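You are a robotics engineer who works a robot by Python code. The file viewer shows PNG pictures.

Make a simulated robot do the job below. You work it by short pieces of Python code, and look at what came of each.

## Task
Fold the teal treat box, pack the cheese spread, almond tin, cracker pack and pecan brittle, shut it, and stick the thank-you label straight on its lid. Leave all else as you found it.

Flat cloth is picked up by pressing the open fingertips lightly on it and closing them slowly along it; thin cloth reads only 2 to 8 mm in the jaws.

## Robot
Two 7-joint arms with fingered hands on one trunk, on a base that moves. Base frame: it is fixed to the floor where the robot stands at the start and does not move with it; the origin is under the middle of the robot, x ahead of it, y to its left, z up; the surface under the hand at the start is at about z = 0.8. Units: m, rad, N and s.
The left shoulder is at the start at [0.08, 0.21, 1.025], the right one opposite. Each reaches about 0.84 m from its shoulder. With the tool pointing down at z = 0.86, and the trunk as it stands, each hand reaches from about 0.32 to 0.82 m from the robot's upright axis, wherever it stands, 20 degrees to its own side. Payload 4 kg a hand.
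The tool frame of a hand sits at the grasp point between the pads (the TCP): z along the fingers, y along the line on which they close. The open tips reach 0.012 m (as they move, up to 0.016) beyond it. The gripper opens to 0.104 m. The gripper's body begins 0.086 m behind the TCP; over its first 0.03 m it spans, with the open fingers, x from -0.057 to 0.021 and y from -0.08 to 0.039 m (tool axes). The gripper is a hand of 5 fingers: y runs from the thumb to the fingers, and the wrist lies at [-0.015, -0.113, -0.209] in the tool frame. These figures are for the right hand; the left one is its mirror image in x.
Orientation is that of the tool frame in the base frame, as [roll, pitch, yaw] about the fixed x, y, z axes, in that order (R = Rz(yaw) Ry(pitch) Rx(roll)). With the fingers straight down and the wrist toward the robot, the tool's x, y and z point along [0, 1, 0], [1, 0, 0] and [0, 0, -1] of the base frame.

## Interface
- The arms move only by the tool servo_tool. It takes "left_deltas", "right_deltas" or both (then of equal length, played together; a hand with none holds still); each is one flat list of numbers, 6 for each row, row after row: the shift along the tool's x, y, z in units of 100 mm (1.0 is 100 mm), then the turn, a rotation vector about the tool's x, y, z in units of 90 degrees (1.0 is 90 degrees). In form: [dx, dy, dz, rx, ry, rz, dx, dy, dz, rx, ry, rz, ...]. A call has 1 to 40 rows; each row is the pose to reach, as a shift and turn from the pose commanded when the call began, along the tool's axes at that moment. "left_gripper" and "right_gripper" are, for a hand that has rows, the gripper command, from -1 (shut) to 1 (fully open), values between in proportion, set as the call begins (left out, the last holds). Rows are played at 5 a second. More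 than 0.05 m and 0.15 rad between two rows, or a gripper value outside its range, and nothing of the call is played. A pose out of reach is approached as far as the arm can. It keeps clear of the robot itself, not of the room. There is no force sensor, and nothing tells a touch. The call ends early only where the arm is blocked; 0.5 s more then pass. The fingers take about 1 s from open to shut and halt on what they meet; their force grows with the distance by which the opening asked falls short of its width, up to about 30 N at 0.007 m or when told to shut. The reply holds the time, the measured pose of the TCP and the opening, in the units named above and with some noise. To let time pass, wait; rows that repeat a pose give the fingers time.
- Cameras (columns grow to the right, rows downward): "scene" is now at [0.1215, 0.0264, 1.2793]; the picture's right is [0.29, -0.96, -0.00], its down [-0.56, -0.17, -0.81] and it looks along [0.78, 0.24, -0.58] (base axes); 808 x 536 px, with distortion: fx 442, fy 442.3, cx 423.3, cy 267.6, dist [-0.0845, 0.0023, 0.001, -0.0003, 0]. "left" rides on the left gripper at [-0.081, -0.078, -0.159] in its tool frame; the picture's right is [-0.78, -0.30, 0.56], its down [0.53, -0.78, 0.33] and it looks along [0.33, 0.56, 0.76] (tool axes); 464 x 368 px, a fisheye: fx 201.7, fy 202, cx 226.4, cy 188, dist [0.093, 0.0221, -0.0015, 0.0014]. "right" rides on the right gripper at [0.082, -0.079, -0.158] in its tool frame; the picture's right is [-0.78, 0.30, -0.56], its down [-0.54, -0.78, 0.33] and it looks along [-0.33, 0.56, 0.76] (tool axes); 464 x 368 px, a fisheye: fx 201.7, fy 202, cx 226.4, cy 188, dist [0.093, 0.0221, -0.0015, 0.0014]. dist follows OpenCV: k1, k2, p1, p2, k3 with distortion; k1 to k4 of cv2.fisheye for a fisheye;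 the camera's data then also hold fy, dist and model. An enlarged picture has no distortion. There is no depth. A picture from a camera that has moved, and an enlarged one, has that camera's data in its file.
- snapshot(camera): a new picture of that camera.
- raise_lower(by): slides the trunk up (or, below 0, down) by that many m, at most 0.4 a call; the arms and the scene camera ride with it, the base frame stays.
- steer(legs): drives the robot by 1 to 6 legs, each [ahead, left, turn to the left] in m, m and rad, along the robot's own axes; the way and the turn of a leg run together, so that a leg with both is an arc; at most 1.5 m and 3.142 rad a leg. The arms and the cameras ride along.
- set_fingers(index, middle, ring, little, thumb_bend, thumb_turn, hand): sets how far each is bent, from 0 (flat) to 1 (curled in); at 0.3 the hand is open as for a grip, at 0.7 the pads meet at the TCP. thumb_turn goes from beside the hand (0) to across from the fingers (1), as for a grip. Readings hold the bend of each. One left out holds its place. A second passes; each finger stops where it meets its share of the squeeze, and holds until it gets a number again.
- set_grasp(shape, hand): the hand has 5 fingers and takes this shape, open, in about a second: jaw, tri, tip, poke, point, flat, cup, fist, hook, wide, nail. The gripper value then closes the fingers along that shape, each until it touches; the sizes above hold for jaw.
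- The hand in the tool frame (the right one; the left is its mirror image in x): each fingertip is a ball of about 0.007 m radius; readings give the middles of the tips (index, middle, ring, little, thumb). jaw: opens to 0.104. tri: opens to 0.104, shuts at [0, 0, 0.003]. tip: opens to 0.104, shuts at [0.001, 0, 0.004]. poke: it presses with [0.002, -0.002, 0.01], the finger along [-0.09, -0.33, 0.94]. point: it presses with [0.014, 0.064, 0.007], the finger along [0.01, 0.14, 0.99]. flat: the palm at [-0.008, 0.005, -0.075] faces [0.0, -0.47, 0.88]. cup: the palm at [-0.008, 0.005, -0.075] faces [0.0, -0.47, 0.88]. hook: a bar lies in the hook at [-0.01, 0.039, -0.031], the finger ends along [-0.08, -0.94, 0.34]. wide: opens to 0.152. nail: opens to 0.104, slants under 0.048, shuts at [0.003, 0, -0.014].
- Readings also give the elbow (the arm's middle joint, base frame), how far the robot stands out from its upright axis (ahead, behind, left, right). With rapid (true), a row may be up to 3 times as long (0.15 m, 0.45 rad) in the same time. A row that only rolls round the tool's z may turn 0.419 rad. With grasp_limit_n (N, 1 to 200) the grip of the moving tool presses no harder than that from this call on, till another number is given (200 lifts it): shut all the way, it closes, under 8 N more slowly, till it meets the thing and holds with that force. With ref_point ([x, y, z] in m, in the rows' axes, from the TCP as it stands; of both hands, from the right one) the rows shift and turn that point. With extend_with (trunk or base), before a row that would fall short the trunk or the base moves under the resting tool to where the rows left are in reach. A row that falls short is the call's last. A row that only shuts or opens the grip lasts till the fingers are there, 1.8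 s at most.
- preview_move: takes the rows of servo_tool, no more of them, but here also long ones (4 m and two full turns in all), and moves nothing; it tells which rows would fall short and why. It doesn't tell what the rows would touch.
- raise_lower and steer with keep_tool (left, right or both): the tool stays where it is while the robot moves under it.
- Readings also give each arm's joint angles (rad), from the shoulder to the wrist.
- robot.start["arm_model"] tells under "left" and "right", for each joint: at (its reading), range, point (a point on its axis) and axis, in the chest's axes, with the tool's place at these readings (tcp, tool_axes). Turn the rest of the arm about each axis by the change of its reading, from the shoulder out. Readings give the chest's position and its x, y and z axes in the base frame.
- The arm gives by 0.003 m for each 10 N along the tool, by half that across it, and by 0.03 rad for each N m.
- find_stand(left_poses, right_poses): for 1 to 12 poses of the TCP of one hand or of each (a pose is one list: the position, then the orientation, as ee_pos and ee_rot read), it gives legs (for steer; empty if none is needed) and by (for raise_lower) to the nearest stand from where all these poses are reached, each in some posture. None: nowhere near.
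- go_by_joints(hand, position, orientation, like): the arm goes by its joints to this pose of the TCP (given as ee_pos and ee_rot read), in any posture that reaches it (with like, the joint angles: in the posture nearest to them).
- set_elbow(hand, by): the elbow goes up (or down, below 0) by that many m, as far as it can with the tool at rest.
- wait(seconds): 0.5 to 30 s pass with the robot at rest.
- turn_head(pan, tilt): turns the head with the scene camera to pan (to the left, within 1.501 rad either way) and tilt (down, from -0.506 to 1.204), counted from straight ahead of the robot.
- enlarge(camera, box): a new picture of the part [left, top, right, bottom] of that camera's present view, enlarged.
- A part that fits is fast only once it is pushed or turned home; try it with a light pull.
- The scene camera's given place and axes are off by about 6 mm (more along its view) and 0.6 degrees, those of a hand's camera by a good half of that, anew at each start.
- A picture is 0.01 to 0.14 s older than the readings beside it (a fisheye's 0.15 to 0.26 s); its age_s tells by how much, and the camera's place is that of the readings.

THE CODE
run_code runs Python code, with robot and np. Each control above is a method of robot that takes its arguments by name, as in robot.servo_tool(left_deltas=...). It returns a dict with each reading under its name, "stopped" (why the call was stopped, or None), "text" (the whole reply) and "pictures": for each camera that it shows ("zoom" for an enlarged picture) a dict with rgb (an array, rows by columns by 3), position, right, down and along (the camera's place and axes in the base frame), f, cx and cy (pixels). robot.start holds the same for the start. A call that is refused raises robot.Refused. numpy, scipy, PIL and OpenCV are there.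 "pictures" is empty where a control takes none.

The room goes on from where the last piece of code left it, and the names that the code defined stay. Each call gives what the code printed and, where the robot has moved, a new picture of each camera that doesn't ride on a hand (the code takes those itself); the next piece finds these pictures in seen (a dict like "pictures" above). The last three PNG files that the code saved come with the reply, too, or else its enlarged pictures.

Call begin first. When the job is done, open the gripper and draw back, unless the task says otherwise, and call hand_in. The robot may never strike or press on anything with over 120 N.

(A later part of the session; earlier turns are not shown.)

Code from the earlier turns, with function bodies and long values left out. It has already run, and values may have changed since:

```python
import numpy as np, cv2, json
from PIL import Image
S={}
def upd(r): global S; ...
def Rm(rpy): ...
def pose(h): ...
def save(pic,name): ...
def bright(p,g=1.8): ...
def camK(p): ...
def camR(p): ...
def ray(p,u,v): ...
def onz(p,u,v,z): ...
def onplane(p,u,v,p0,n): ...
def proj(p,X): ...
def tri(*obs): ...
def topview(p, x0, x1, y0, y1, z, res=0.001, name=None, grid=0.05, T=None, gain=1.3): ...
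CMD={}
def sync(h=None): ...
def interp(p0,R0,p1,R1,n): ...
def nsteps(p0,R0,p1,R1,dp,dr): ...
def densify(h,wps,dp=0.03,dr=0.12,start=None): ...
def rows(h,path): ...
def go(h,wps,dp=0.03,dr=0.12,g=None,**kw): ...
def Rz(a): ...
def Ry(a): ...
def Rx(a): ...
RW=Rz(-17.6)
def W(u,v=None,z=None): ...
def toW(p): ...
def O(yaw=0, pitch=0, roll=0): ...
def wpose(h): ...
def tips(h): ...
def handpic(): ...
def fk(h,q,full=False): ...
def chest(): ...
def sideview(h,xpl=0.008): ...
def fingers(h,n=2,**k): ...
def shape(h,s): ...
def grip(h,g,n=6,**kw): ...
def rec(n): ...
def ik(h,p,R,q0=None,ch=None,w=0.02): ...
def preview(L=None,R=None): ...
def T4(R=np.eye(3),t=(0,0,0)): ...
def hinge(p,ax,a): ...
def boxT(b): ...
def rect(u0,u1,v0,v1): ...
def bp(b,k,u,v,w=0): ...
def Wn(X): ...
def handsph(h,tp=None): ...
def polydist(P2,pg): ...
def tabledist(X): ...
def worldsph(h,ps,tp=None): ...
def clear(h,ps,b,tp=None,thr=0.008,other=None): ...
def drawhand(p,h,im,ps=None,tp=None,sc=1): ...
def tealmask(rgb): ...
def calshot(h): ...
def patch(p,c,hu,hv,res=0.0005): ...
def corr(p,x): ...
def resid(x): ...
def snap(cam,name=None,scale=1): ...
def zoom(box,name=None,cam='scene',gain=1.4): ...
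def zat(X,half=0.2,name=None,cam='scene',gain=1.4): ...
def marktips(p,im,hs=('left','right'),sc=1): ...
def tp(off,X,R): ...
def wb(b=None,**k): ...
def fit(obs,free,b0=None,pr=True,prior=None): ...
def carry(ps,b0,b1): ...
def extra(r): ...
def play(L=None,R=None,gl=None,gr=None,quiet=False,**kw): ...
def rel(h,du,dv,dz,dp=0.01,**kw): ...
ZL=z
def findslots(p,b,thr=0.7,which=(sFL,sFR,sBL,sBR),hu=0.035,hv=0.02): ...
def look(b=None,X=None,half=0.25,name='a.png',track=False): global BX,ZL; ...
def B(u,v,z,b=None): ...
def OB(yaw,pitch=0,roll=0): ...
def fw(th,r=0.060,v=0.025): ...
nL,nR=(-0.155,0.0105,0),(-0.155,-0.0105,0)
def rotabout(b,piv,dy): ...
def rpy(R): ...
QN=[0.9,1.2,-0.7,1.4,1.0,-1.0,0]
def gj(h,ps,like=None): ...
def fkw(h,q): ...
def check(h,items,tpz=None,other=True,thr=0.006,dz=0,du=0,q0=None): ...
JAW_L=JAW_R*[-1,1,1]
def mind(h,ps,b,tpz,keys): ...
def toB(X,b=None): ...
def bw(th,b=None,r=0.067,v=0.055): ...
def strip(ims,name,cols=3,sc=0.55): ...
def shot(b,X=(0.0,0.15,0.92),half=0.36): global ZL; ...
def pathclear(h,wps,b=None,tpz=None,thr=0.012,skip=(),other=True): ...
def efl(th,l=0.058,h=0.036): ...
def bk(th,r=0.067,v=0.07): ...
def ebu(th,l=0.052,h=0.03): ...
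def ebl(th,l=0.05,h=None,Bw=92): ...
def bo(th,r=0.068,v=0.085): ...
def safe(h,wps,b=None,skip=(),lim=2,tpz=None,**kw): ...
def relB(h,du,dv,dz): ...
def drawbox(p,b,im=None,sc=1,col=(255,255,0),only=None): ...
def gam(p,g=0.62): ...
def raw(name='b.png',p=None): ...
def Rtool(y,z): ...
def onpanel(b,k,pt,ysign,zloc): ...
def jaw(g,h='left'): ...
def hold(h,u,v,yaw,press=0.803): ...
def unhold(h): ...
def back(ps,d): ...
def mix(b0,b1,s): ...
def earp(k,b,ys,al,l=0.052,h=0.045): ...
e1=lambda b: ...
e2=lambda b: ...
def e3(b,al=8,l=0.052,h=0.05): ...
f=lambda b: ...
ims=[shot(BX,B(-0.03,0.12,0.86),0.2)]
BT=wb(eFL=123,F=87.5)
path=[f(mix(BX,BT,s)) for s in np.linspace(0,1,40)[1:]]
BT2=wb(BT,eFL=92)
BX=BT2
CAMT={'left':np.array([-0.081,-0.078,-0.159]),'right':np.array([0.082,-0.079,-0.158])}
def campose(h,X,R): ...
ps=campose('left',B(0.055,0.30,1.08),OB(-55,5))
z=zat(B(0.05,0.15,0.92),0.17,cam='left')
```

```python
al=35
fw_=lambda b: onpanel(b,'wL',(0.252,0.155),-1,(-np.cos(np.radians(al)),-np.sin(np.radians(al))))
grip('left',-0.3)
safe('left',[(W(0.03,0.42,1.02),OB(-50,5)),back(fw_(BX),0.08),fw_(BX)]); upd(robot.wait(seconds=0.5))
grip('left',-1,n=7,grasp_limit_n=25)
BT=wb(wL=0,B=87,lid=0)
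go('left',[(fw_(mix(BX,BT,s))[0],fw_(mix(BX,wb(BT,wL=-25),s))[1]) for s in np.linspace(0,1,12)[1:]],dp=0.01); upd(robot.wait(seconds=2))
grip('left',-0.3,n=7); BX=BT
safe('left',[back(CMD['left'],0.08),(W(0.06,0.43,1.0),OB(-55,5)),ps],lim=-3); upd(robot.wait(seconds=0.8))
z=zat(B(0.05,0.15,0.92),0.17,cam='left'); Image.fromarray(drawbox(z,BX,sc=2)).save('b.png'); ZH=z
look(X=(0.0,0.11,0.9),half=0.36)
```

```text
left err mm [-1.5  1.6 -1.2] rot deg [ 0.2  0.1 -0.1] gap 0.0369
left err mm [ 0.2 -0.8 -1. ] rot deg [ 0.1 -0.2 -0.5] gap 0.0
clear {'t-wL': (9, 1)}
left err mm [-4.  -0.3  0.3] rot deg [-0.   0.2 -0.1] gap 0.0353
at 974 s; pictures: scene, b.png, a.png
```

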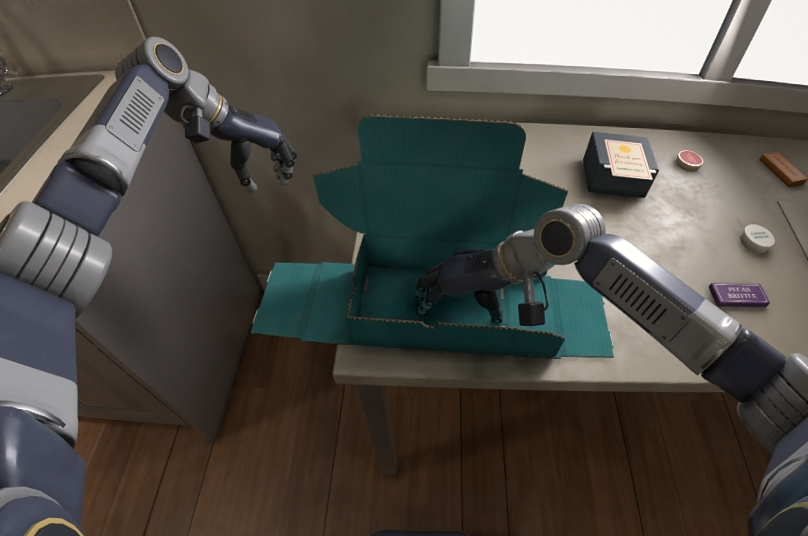

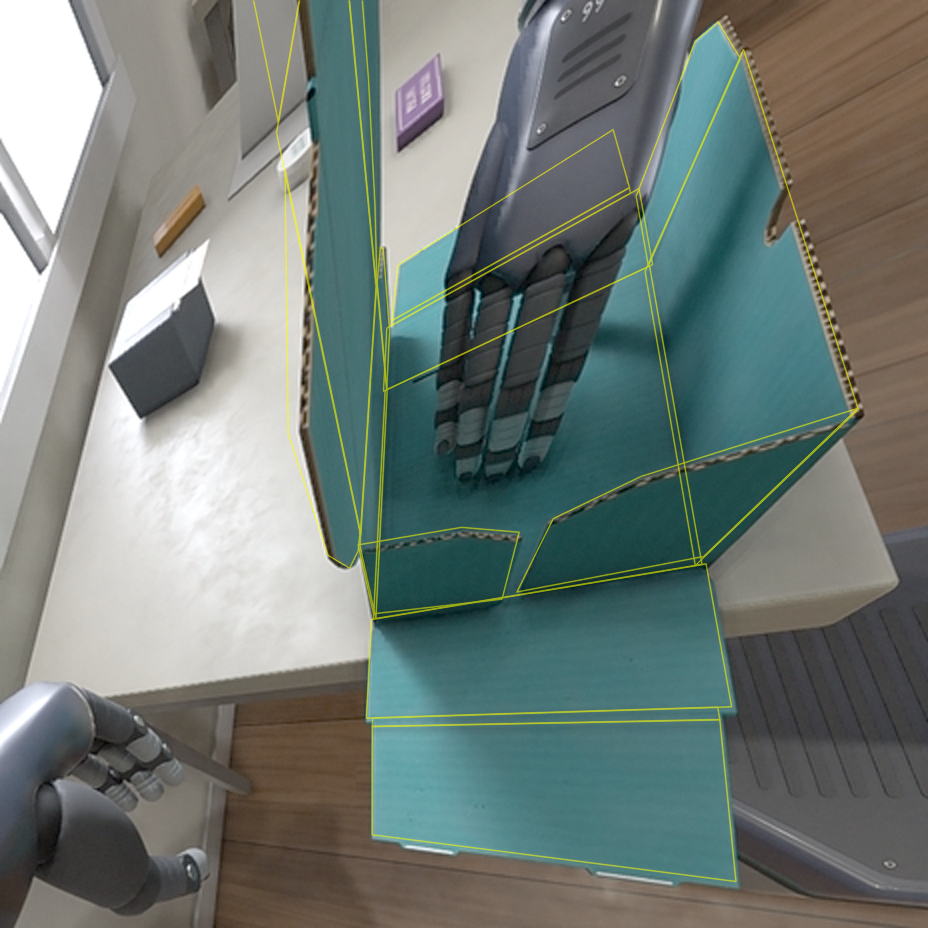

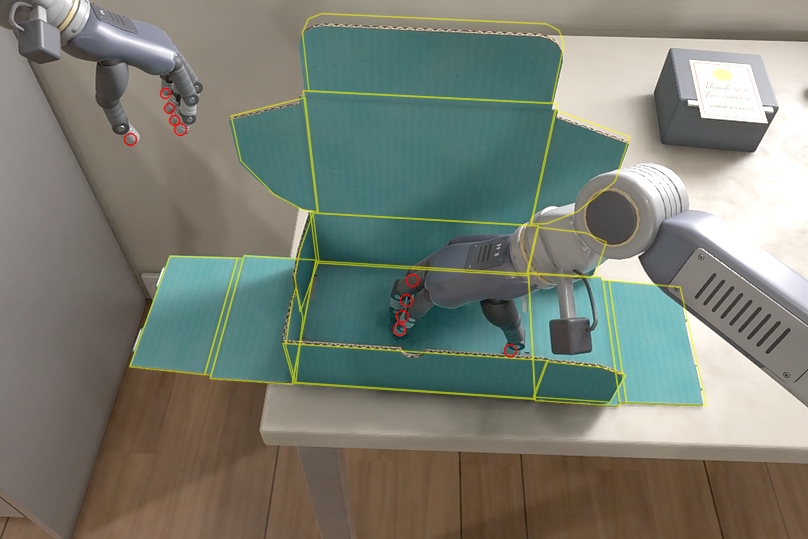

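```python
BX=fit([(ZL,'lid',(0.304,0.11,0),(301,98)),(ZL,'wR',(0.273,-0.179,0),(628,141)),(ZL,'wL',(0.273,0.179,0),(231,119)),(ZH,'wL',(0.273,0.179,0),(152,213)),(ZH,'B',(0.155,0.1175,0),(183,274)),(ZH,'lid',(0.304,0.11,0),(156,45)),(ZL,'F',nL,(401,353)),(ZL,'F',nR,(424,355)),(ZH,'F',(-0.155,0.1175,0),(429,207))],['B','lid','wL','F'],BX)
rel('right',0,0,0.022,dp=0.005); upd(robot.wait(seconds=0.5)); sync('right')
safe('right',[(W(B(-0.015,-0.085,0.825)),OB(88))],skip=('base','table','-sR')); rel('right',0,0,0.803-pose('right')[0][2],dp=0.004); print(toB(tips('right')))
def chain(phi,n='L',b=None):
    s=min(90,phi*90/110); return wb(b,**{'s'+n:s,'a'+n:(phi-s)/2,'b'+n:(phi-s)/2})
def sideA(phi,r=0.053):
    return tp(JAW_L[0],bp(chain(phi),'bL',-0.022,0.2065+r,-0.0095),OB(np.interp(phi,[0,60,130],[-50,-65,-90]),np.interp(phi,[0,60,110,150,190],[-62,-55,-38,-18,-3])))
check('left',[(p,sideA(p),chain(max(p,0))) for p in (-8,0,20,40,60,80,100,120,150,180,200,225)],JAW_L,q0=QN,thr=0.008)
```

```text
{'B': 90.3096, 'lid': -0.5572, 'wL': -3.2937, 'F': 88.2851} res [-0. -0.  2.  2. -1. -0. -1. -1. -1. -3.  1.  2.  1. -2.  2. -2.  1. -3.]
right err mm [-0.6  1.2  0.9] rot deg [0. 0. 0.] gap 0.0997
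right err mm [ 1.3  1.2 -1.1] rot deg [ 0.3 -0.3 -0.2] gap 0.0997
right err mm [1.6 1.  9.5] rot deg [ 1.4 -0.8 -0. ] gap 0.0964
[[-0.0172 -0.0264  0.8117]
 [-0.0018 -0.0252  0.8117]
 [ 0.0165 -0.0259  0.8162]
 [ 0.031  -0.0288  0.8341]
 [-0.0171 -0.1452  0.8119]]
-8 ik 0.000 [ 0.8  0.6 -0.4  0.3  2.  -1.7 -2.3] elb [-0.33  0.44  0.91] {'m-bL': -2, 'i-bL': 1}
0 ik 0.000 [ 0.9  0.5 -0.3  0.4  1.8 -1.7 -2.2] elb [-0.34  0.43  0.9 ] {'m-bL': -7, 'i-bL': -9, 'r-bL': -3}
20 ik 0.000 [ 0.9  0.5 -0.3  0.7  1.8 -1.7 -2. ] elb [-0.35  0.42  0.9 ] {'m-bL': -4, 'i-bL': -5, 'r-bL': 3}
40 ik 0.000 [ 0.9  0.5 -0.4  0.9  1.8 -1.7 -1.8] elb [-0.35  0.43  0.9 ] {'m-bL': 3, 'i-bL': 1}
60 ik 0.000 [ 0.9  0.5 -0.5  1.   1.8 -1.7 -1.7] elb [-0.35  0.43  0.9 ] {'m-bL': 6, 'i-bL': 1}
80 ik 0.000 [ 0.8  0.5 -0.5  1.2  1.8 -1.7 -1.5] elb [-0.34  0.44  0.91] {'m-bL': 5, 'i-bL': 1}
100 ik 0.000 [ 0.8  0.6 -0.6  1.2  1.7 -1.7 -1.4] elb [-0.31  0.45  0.92] {'m-bL': 3, 'i-bL': 1}
120 ik 0.000 [ 0.7  0.7 -0.7  1.2  1.7 -1.7 -1.4] elb [-0.28  0.46  0.94] {'m-bL': 1, 'i-bL': 1, 'r-bL': 5}
150 ik 0.000 [ 0.6  0.9 -0.8  1.3  1.6 -1.6 -1.2] elb [-0.25  0.47  0.97] {'m-bL': 0, 'i-bL': 1, 'r-bL': 4}
180 ik 0.000 [ 0.6  0.9 -1.   1.3  1.5 -1.6 -1.1] elb [-0.24  0.47  0.98] {'m-bL': 0, 'i-bL': 1, 'r-bL': 4}
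200 ik 0.000 [ 0.6  0.9 -1.   1.3  1.4 -1.6 -1.1] elb [-0.24  0.47  0.99] {'m-bL': 0, 'i-bL': 1, 'r-bL': 5}
225 ik 0.000 [ 0.6  0.9 -1.   1.3  1.4 -1.5 -1.2] elb [-0.24  0.47  0.98] {'m-bL': 1, 'i-bL': 1, 'r-bL': 4}
at 981 s; pictures: scene
```

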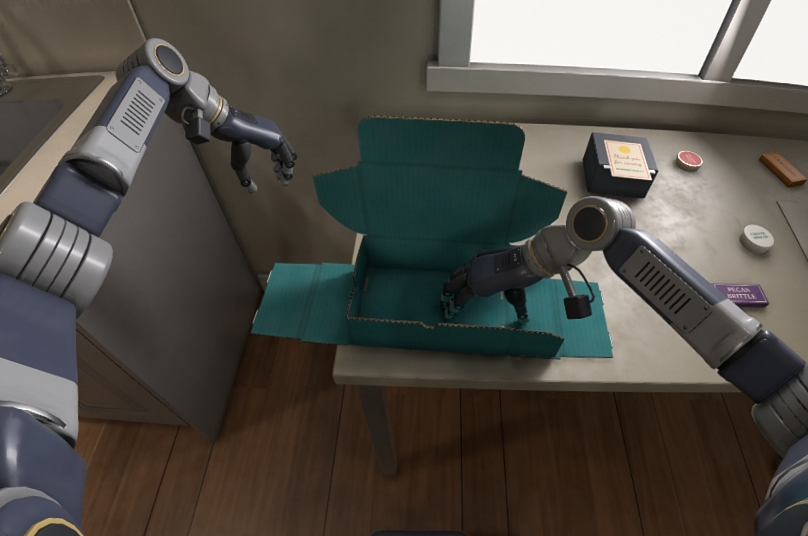

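```python
grip('left',1.0,n=6)
def sideA(phi,r=0.053):
    return tp(JAW_L[0],bp(chain(phi),'bL',-0.022,0.2065+r,-0.0095),OB(np.interp(phi,[0,60,130],[-42,-60,-90]),np.interp(phi,[0,60,110,150,190],[-58,-55,-38,-18,-3])))
p0=sideA(-12); p1=(p0[0]+RW@np.array([-0.055,0.05,0.0]),p0[1]); p2=(p1[0]+np.array([0,0,0.12]),p1[1])
safe('left',[(W(-0.05,0.45,0.98),OB(-45,-15)),p2,p1,p0],lim=-3); ims=[shot(BX,B(0.0,0.15,0.88),0.25)]
go('left',[sideA(p) for p in range(-9,61,3)],dp=0.012); ims.append(shot(chain(60),B(0.0,0.15,0.88),0.25))
go('left',[sideA(p) for p in range(63,112,3)],dp=0.012); ims.append(shot(chain(111),B(0.0,0.15,0.88),0.25))
strip(ims,'a.png',2,0.8); Image.fromarray(drawbox(snap('left'),chain(111),sc=2)).save('b.png')
```

```text
clear {'m-bL': (-2, 39), 'i-bL': (9, 39)}
left err mm [1.7 0.3 0.3] rot deg [ 0.  -0.2  0.1] gap 0.0982
left err mm [ 0.3  0.6 -1.4] rot deg [-0.2 -0.2 -0.3] gap 0.1041
left err mm [-0.5 -0.3  0.1] rot deg [-0.2 -0.2 -0.4] gap 0.104
at 1009 s; pictures: scene, a.png, b.png
```

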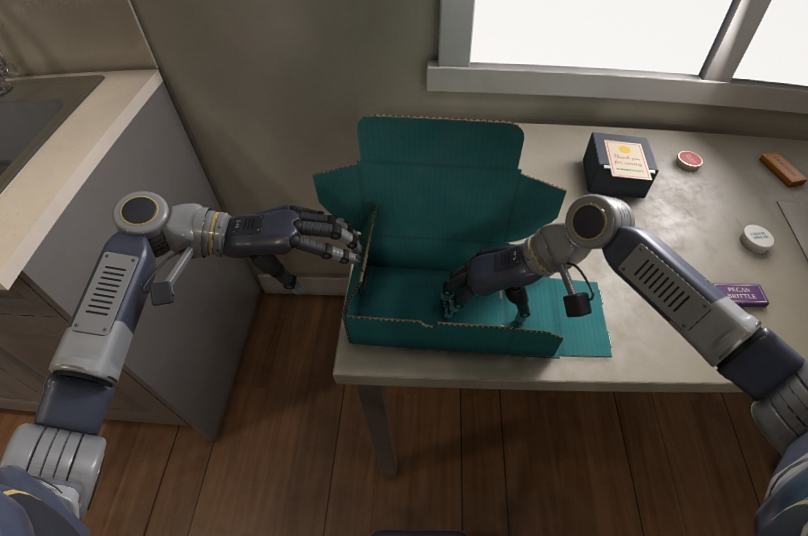

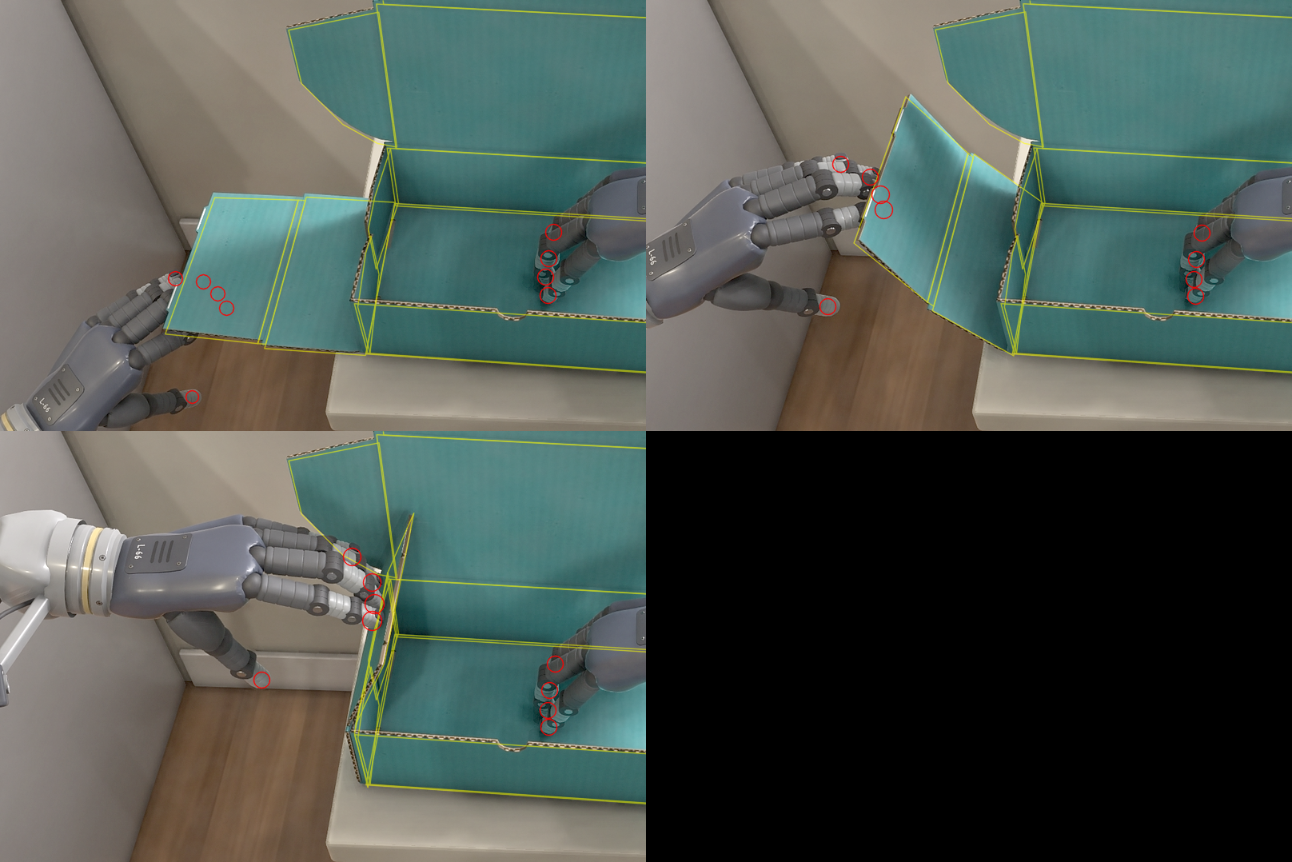

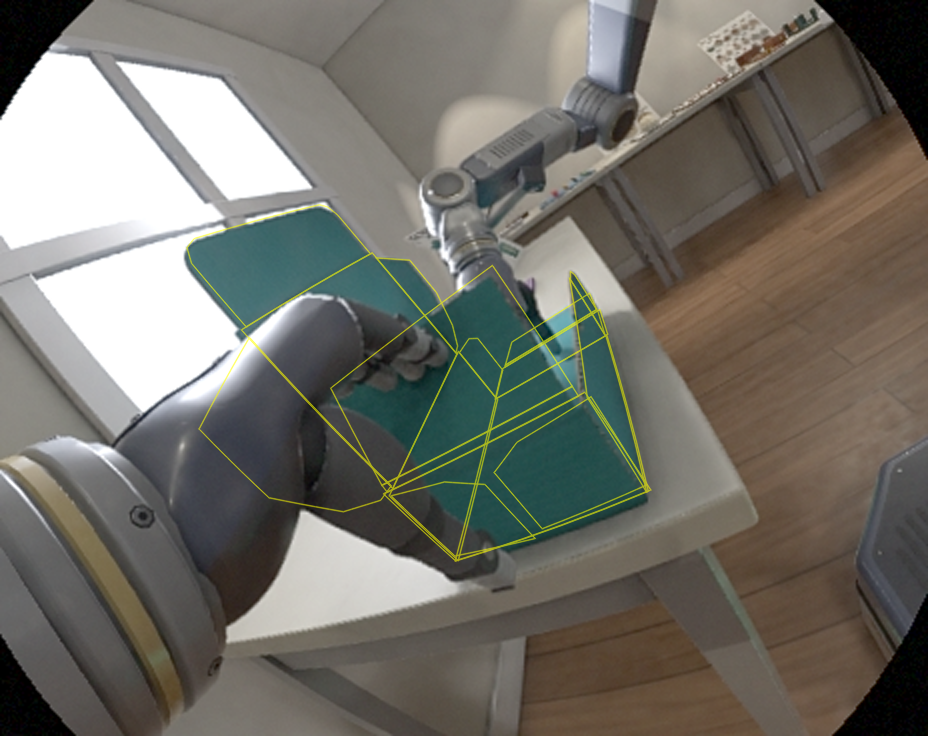

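```python
ims=[]
go('left',[sideA(p) for p in range(114,151,3)],dp=0.012); ims.append(shot(chain(150),B(0.0,0.1,0.88),0.17))
go('left',[sideA(p) for p in range(153,196,3)],dp=0.012); ims.append(shot(chain(195),B(0.0,0.1,0.88),0.17))
strip(ims,'a.png',2,0.8); z=zat(B(-0.03,0.1,0.86),0.12,cam='left'); Image.fromarray(np.hstack([drawbox(z,chain(195),sc=1.5),cv2.resize(gam(z),None,fx=1.5,fy=1.5)])).save('b.png'); print(S['left_fingertips'],toB(tips('left')))
```

```text
left err mm [-1.1  0.5  0.1] rot deg [-0.3 -0.2  0. ] gap 0.1029
left err mm [ 0.1 -0.3 -0.4] rot deg [-0.3  0.1 -0.2] gap 0.1029
[[-0.0053, 0.0577, 0.003], [0.0121, 0.0598, 0.004], [0.0285, 0.0601, 0.0002], [0.0427, 0.0572, -0.0186], [0.0001, -0.0608, 0.0023]] [[-0.0214  0.0597  0.8823]
 [-0.004   0.0575  0.8814]
 [ 0.0124  0.0574  0.8852]
 [ 0.0266  0.0613  0.9038]
 [-0.0156  0.1781  0.8762]]
at 1022 s; pictures: scene, a.png, b.png
```

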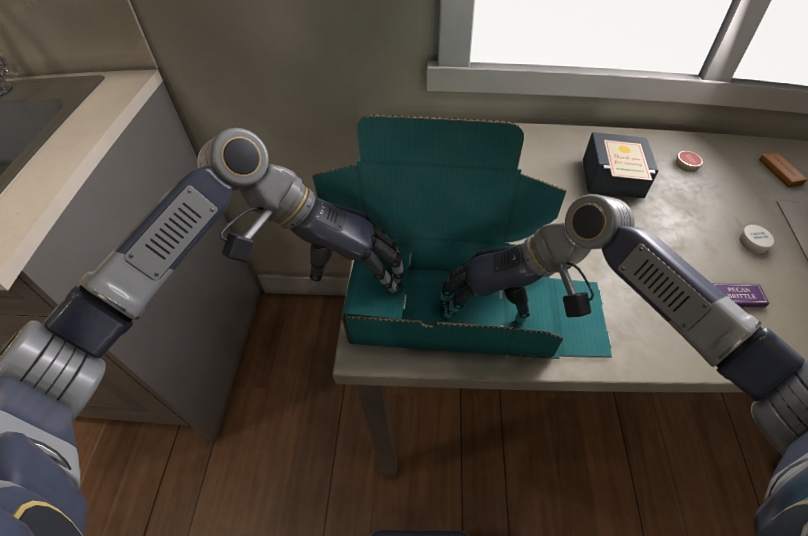

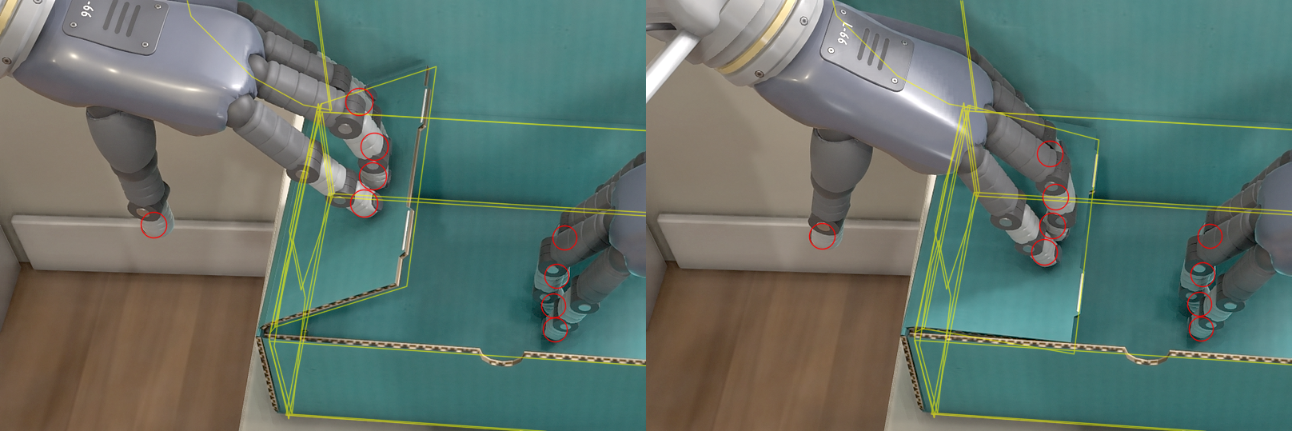

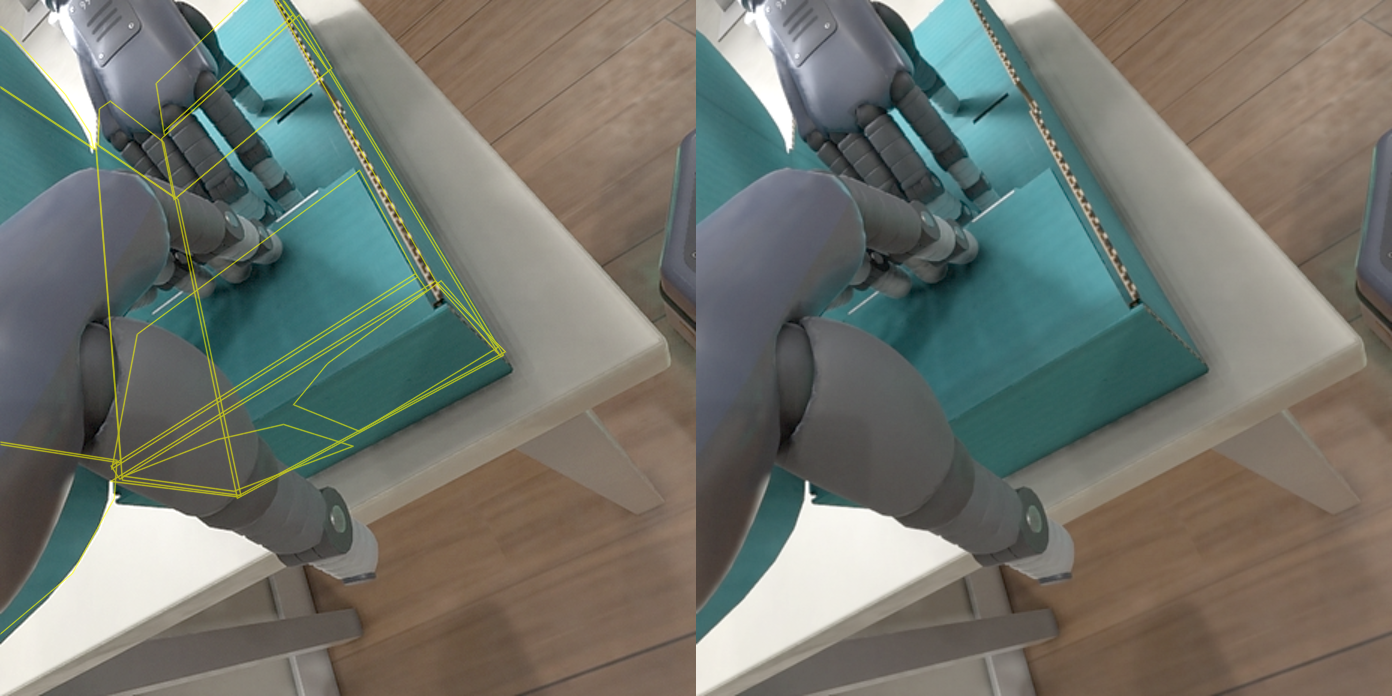

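```python
def sideB(phi,n='L',vt=0.1315,r=0.053,pitch=-4):
    s=1 if n=='L' else -1; b=chain(phi,n); P=toB(bp(b,'b'+n,-0.022,s*(0.2065+r),-0.0095))[0]; vp=abs(P[1])+0.002
    d=vt-vp; g=float(np.clip((d-0.015)/0.103*2-1,-1,1))
    return (W(B(-0.016,s*(vt+vp)/2,P[2]+0.003)),OB(-90*s,pitch)),g
def gstep(h,ps,g,n=3,**kw):
    p=interp(*CMD[h],*ps,n); return play(L=p,gl=g,quiet=True,**kw) if h=='left' else play(R=p,gr=g,quiet=True,**kw)
ims=[]
for vt in (0.168,0.158,0.148,0.14,0.134):
    ps,g=sideB(196,vt=vt); gstep('left',ps,g,2,grasp_limit_n=25)
print(toB(tips('left'))); ims.append(shot(chain(196),B(0.0,0.1,0.86),0.15))
for phi in range(200,229,4):
    ps,g=sideB(phi); gstep('left',ps,g)
print(toB(tips('left'))); ims.append(shot(chain(228),B(0.0,0.1,0.86),0.15))
strip(ims,'a.png',2,0.8); z=zat(B(-0.03,0.1,0.85),0.12,cam='left'); Image.fromarray(np.hstack([drawbox(z,chain(228),sc=1.5),cv2.resize(gam(z),None,fx=1.5,fy=1.5)])).save('b.png')
z=zat(B(0.0,0.09,0.85),0.1,cam='right'); Image.fromarray(np.hstack([drawbox(z,chain(228),sc=1.5),cv2.resize(gam(z),None,fx=1.5,fy=1.5)])).save('c.png')
```

```text
[[-0.0229  0.0653  0.8827]
 [-0.0058  0.0656  0.8832]
 [ 0.0105  0.0636  0.8874]
 [ 0.0268  0.0631  0.8991]
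 [-0.016   0.1359  0.8784]]
[[-0.0223  0.0763  0.8546]
 [-0.0054  0.075   0.8549]
 [ 0.0112  0.0791  0.8584]
 [ 0.0268  0.078   0.8703]
 [-0.016   0.1326  0.8519]]
at 1047 s; pictures: scene, a.png, b.png, c.png
```

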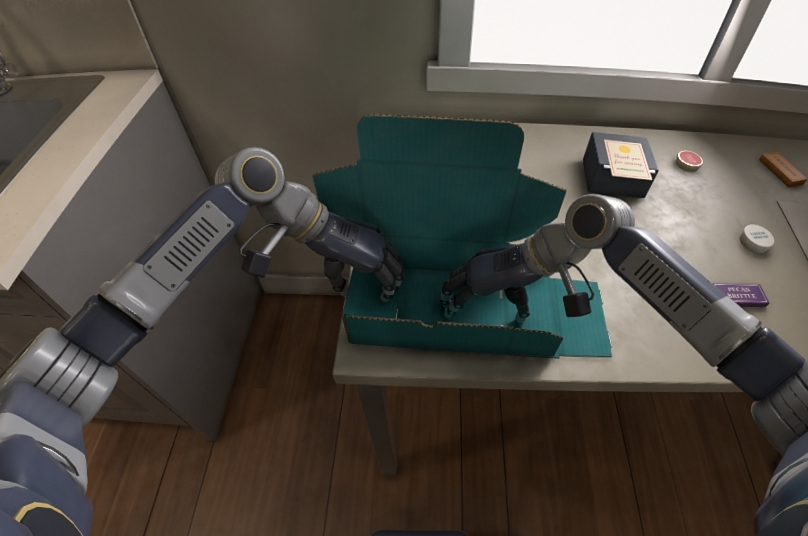

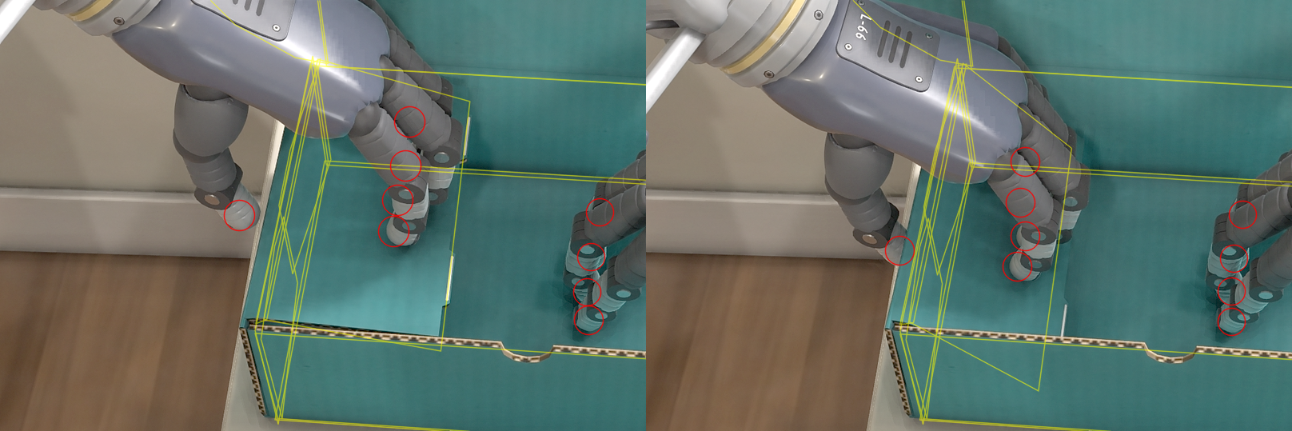

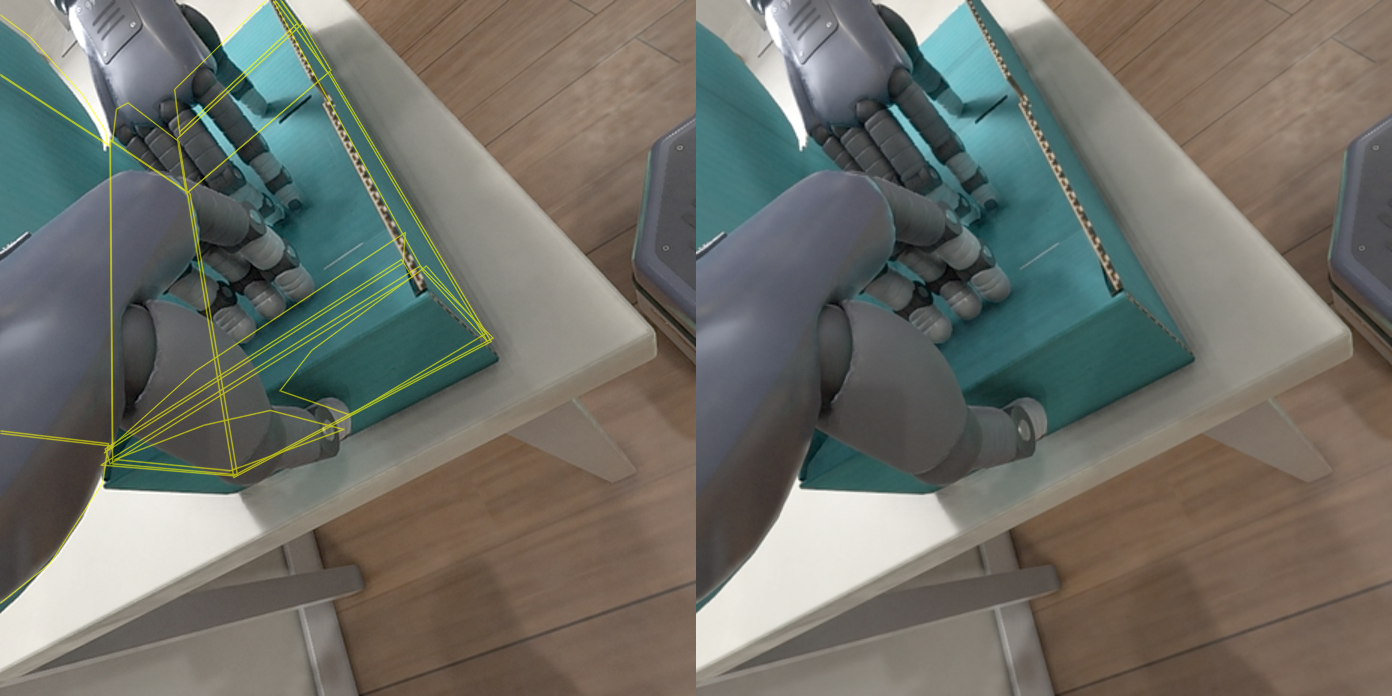

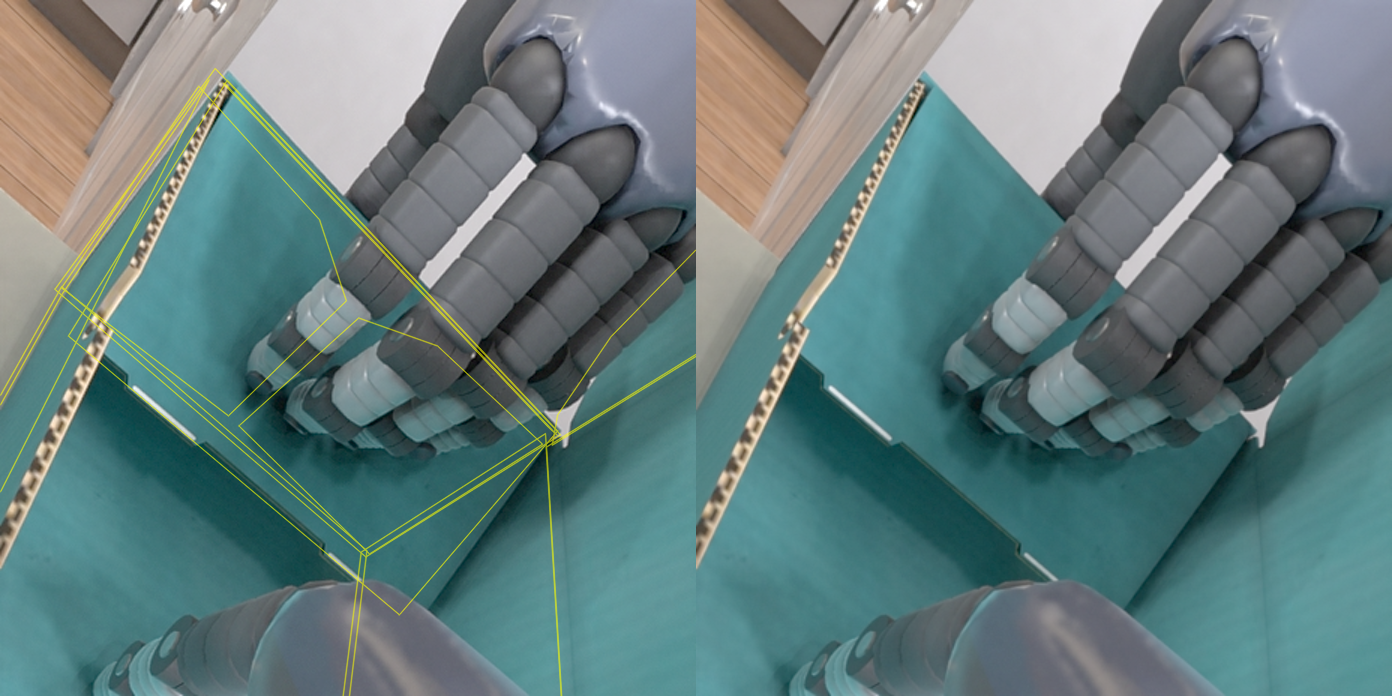

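```python
def two(cam,X,half,b,name):
    z=zat(X,half,cam=cam); Image.fromarray(np.hstack([drawbox(z,b,sc=1.5),cv2.resize(gam(z),None,fx=1.5,fy=1.5,interpolation=cv2.INTER_CUBIC)])).save(name); return z
for phi in range(232,257,4):
    ps,g=sideB(phi,r=0.056); gstep('left',ps,g)
print(toB(tips('left')),S['left_finger_gap']); two('right',B(0.0,0.1,0.83),0.09,chain(255),'a.png')
for phi in (260,264,268,271):
    ps,g=sideB(phi,r=0.056); gstep('left',ps,g)
print(toB(tips('left')),S['left_finger_gap'],g); two('right',B(0.0,0.1,0.83),0.09,chain(270),'b.png')
grip('left',-1,n=6,grasp_limit_n=25); print(toB(tips('left')),S['left_finger_gap']); two('right',B(0.0,0.1,0.83),0.09,chain(270),'c.png');
```

```text
[[-0.0221  0.0953  0.8339]
 [-0.0055  0.0947  0.8342]
 [ 0.0117  0.0958  0.8371]
 [ 0.0272  0.0969  0.8485]
 [-0.0152  0.1326  0.831 ]] 0.0248
[[-0.0225  0.1028  0.8299]
 [-0.0063  0.102   0.8314]
 [ 0.0114  0.1028  0.8342]
 [ 0.0272  0.1049  0.8458]
 [-0.0163  0.1333  0.8301]] 0.0174 -0.786000566147283
[[-0.0225  0.1033  0.8308]
 [-0.0052  0.1025  0.8312]
 [ 0.0112  0.1027  0.8348]
 [ 0.0265  0.1057  0.8466]
 [-0.0153  0.1316  0.8294]] 0.0168
at 1071 s; pictures: scene, a.png, b.png, c.png
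```

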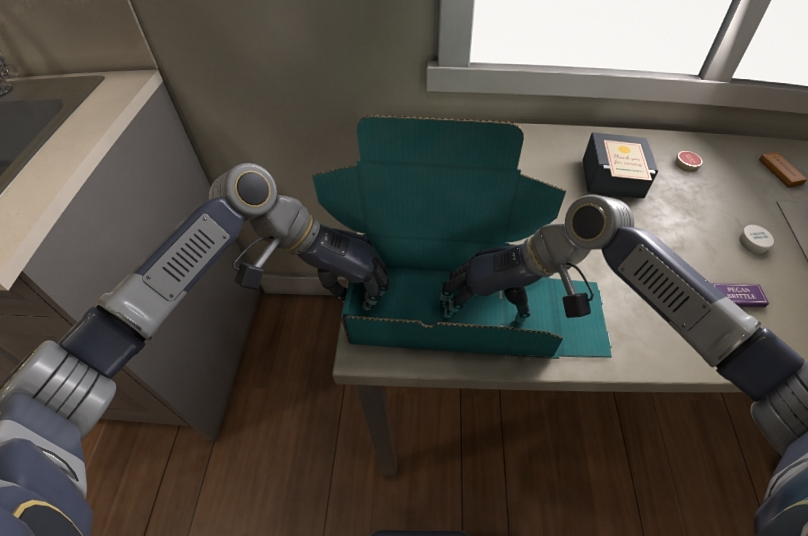

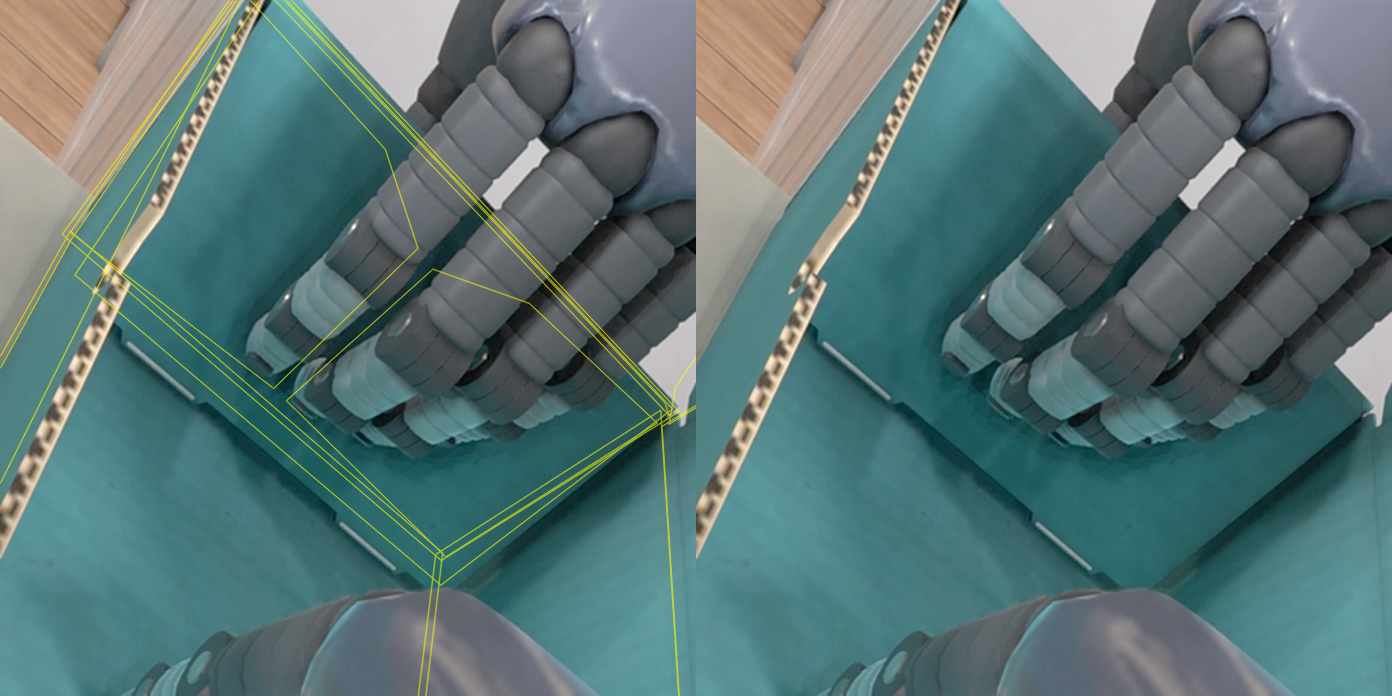

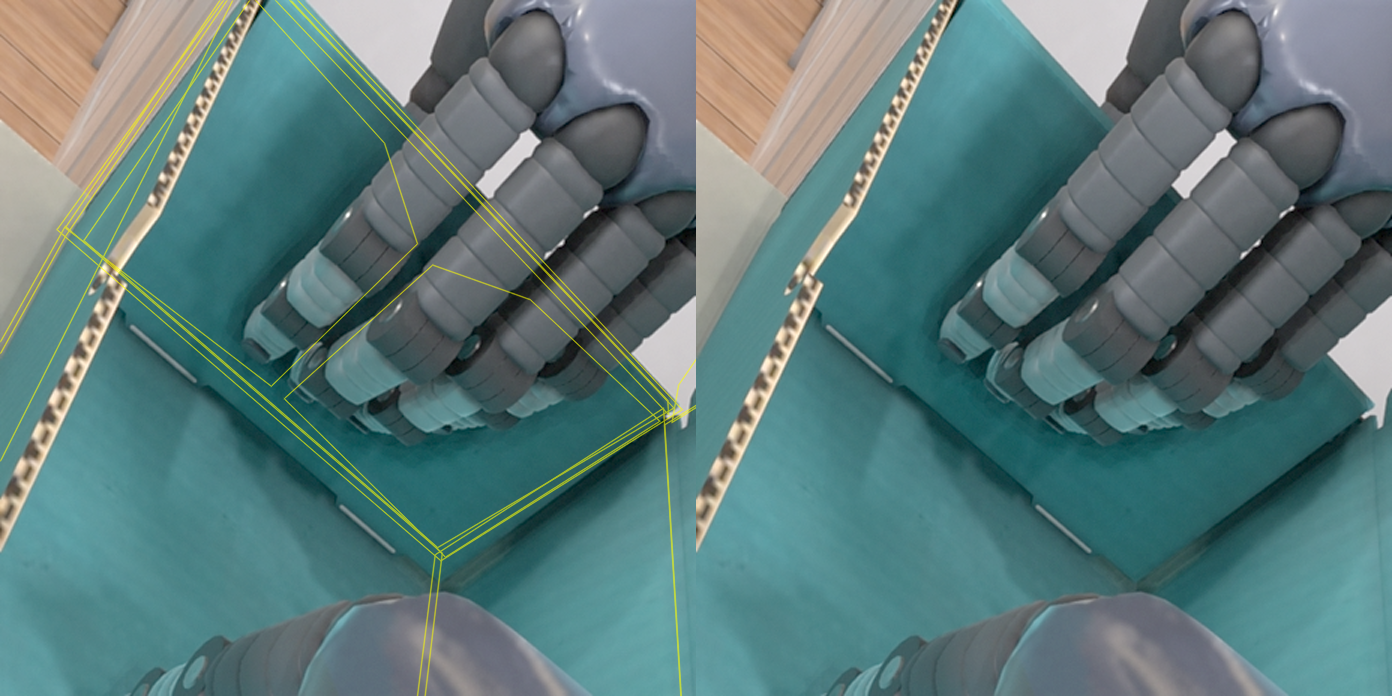

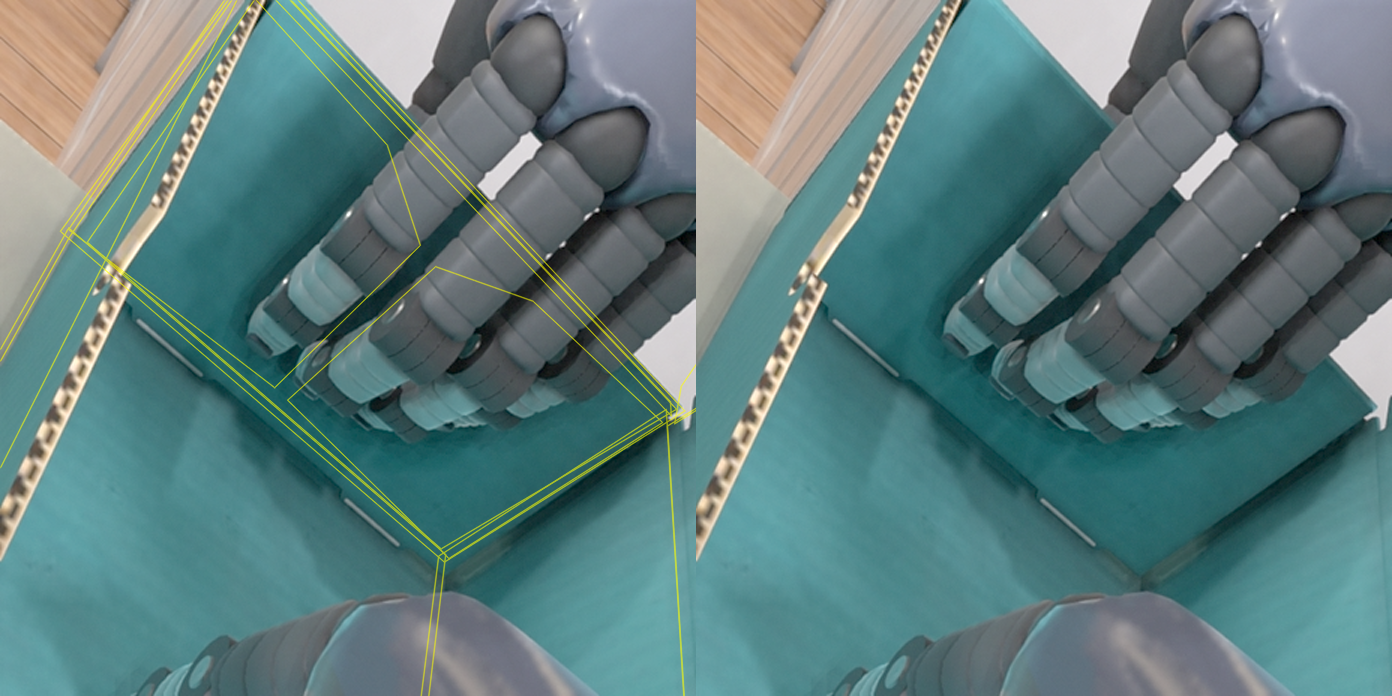

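```python
ZR=two('right',B(-0.0,0.11,0.81),0.06,chain(270),'a.png'); ZH=two('left',B(-0.07,0.115,0.85),0.055,chain(270),'b.png'); look(chain(270),B(-0.03,0.11,0.85),0.09,name='c.png'); raw('c.png')
print(pose('left')[0]-CMD['left'][0],S['left_bend'])
```

```text
[ 0.0005 -0.0006  0.0028] [0.65, 0.65, 0.65, 0.68, 0.64, 1.0]
at 1077 s; pictures: a.png, b.png, c.png
```

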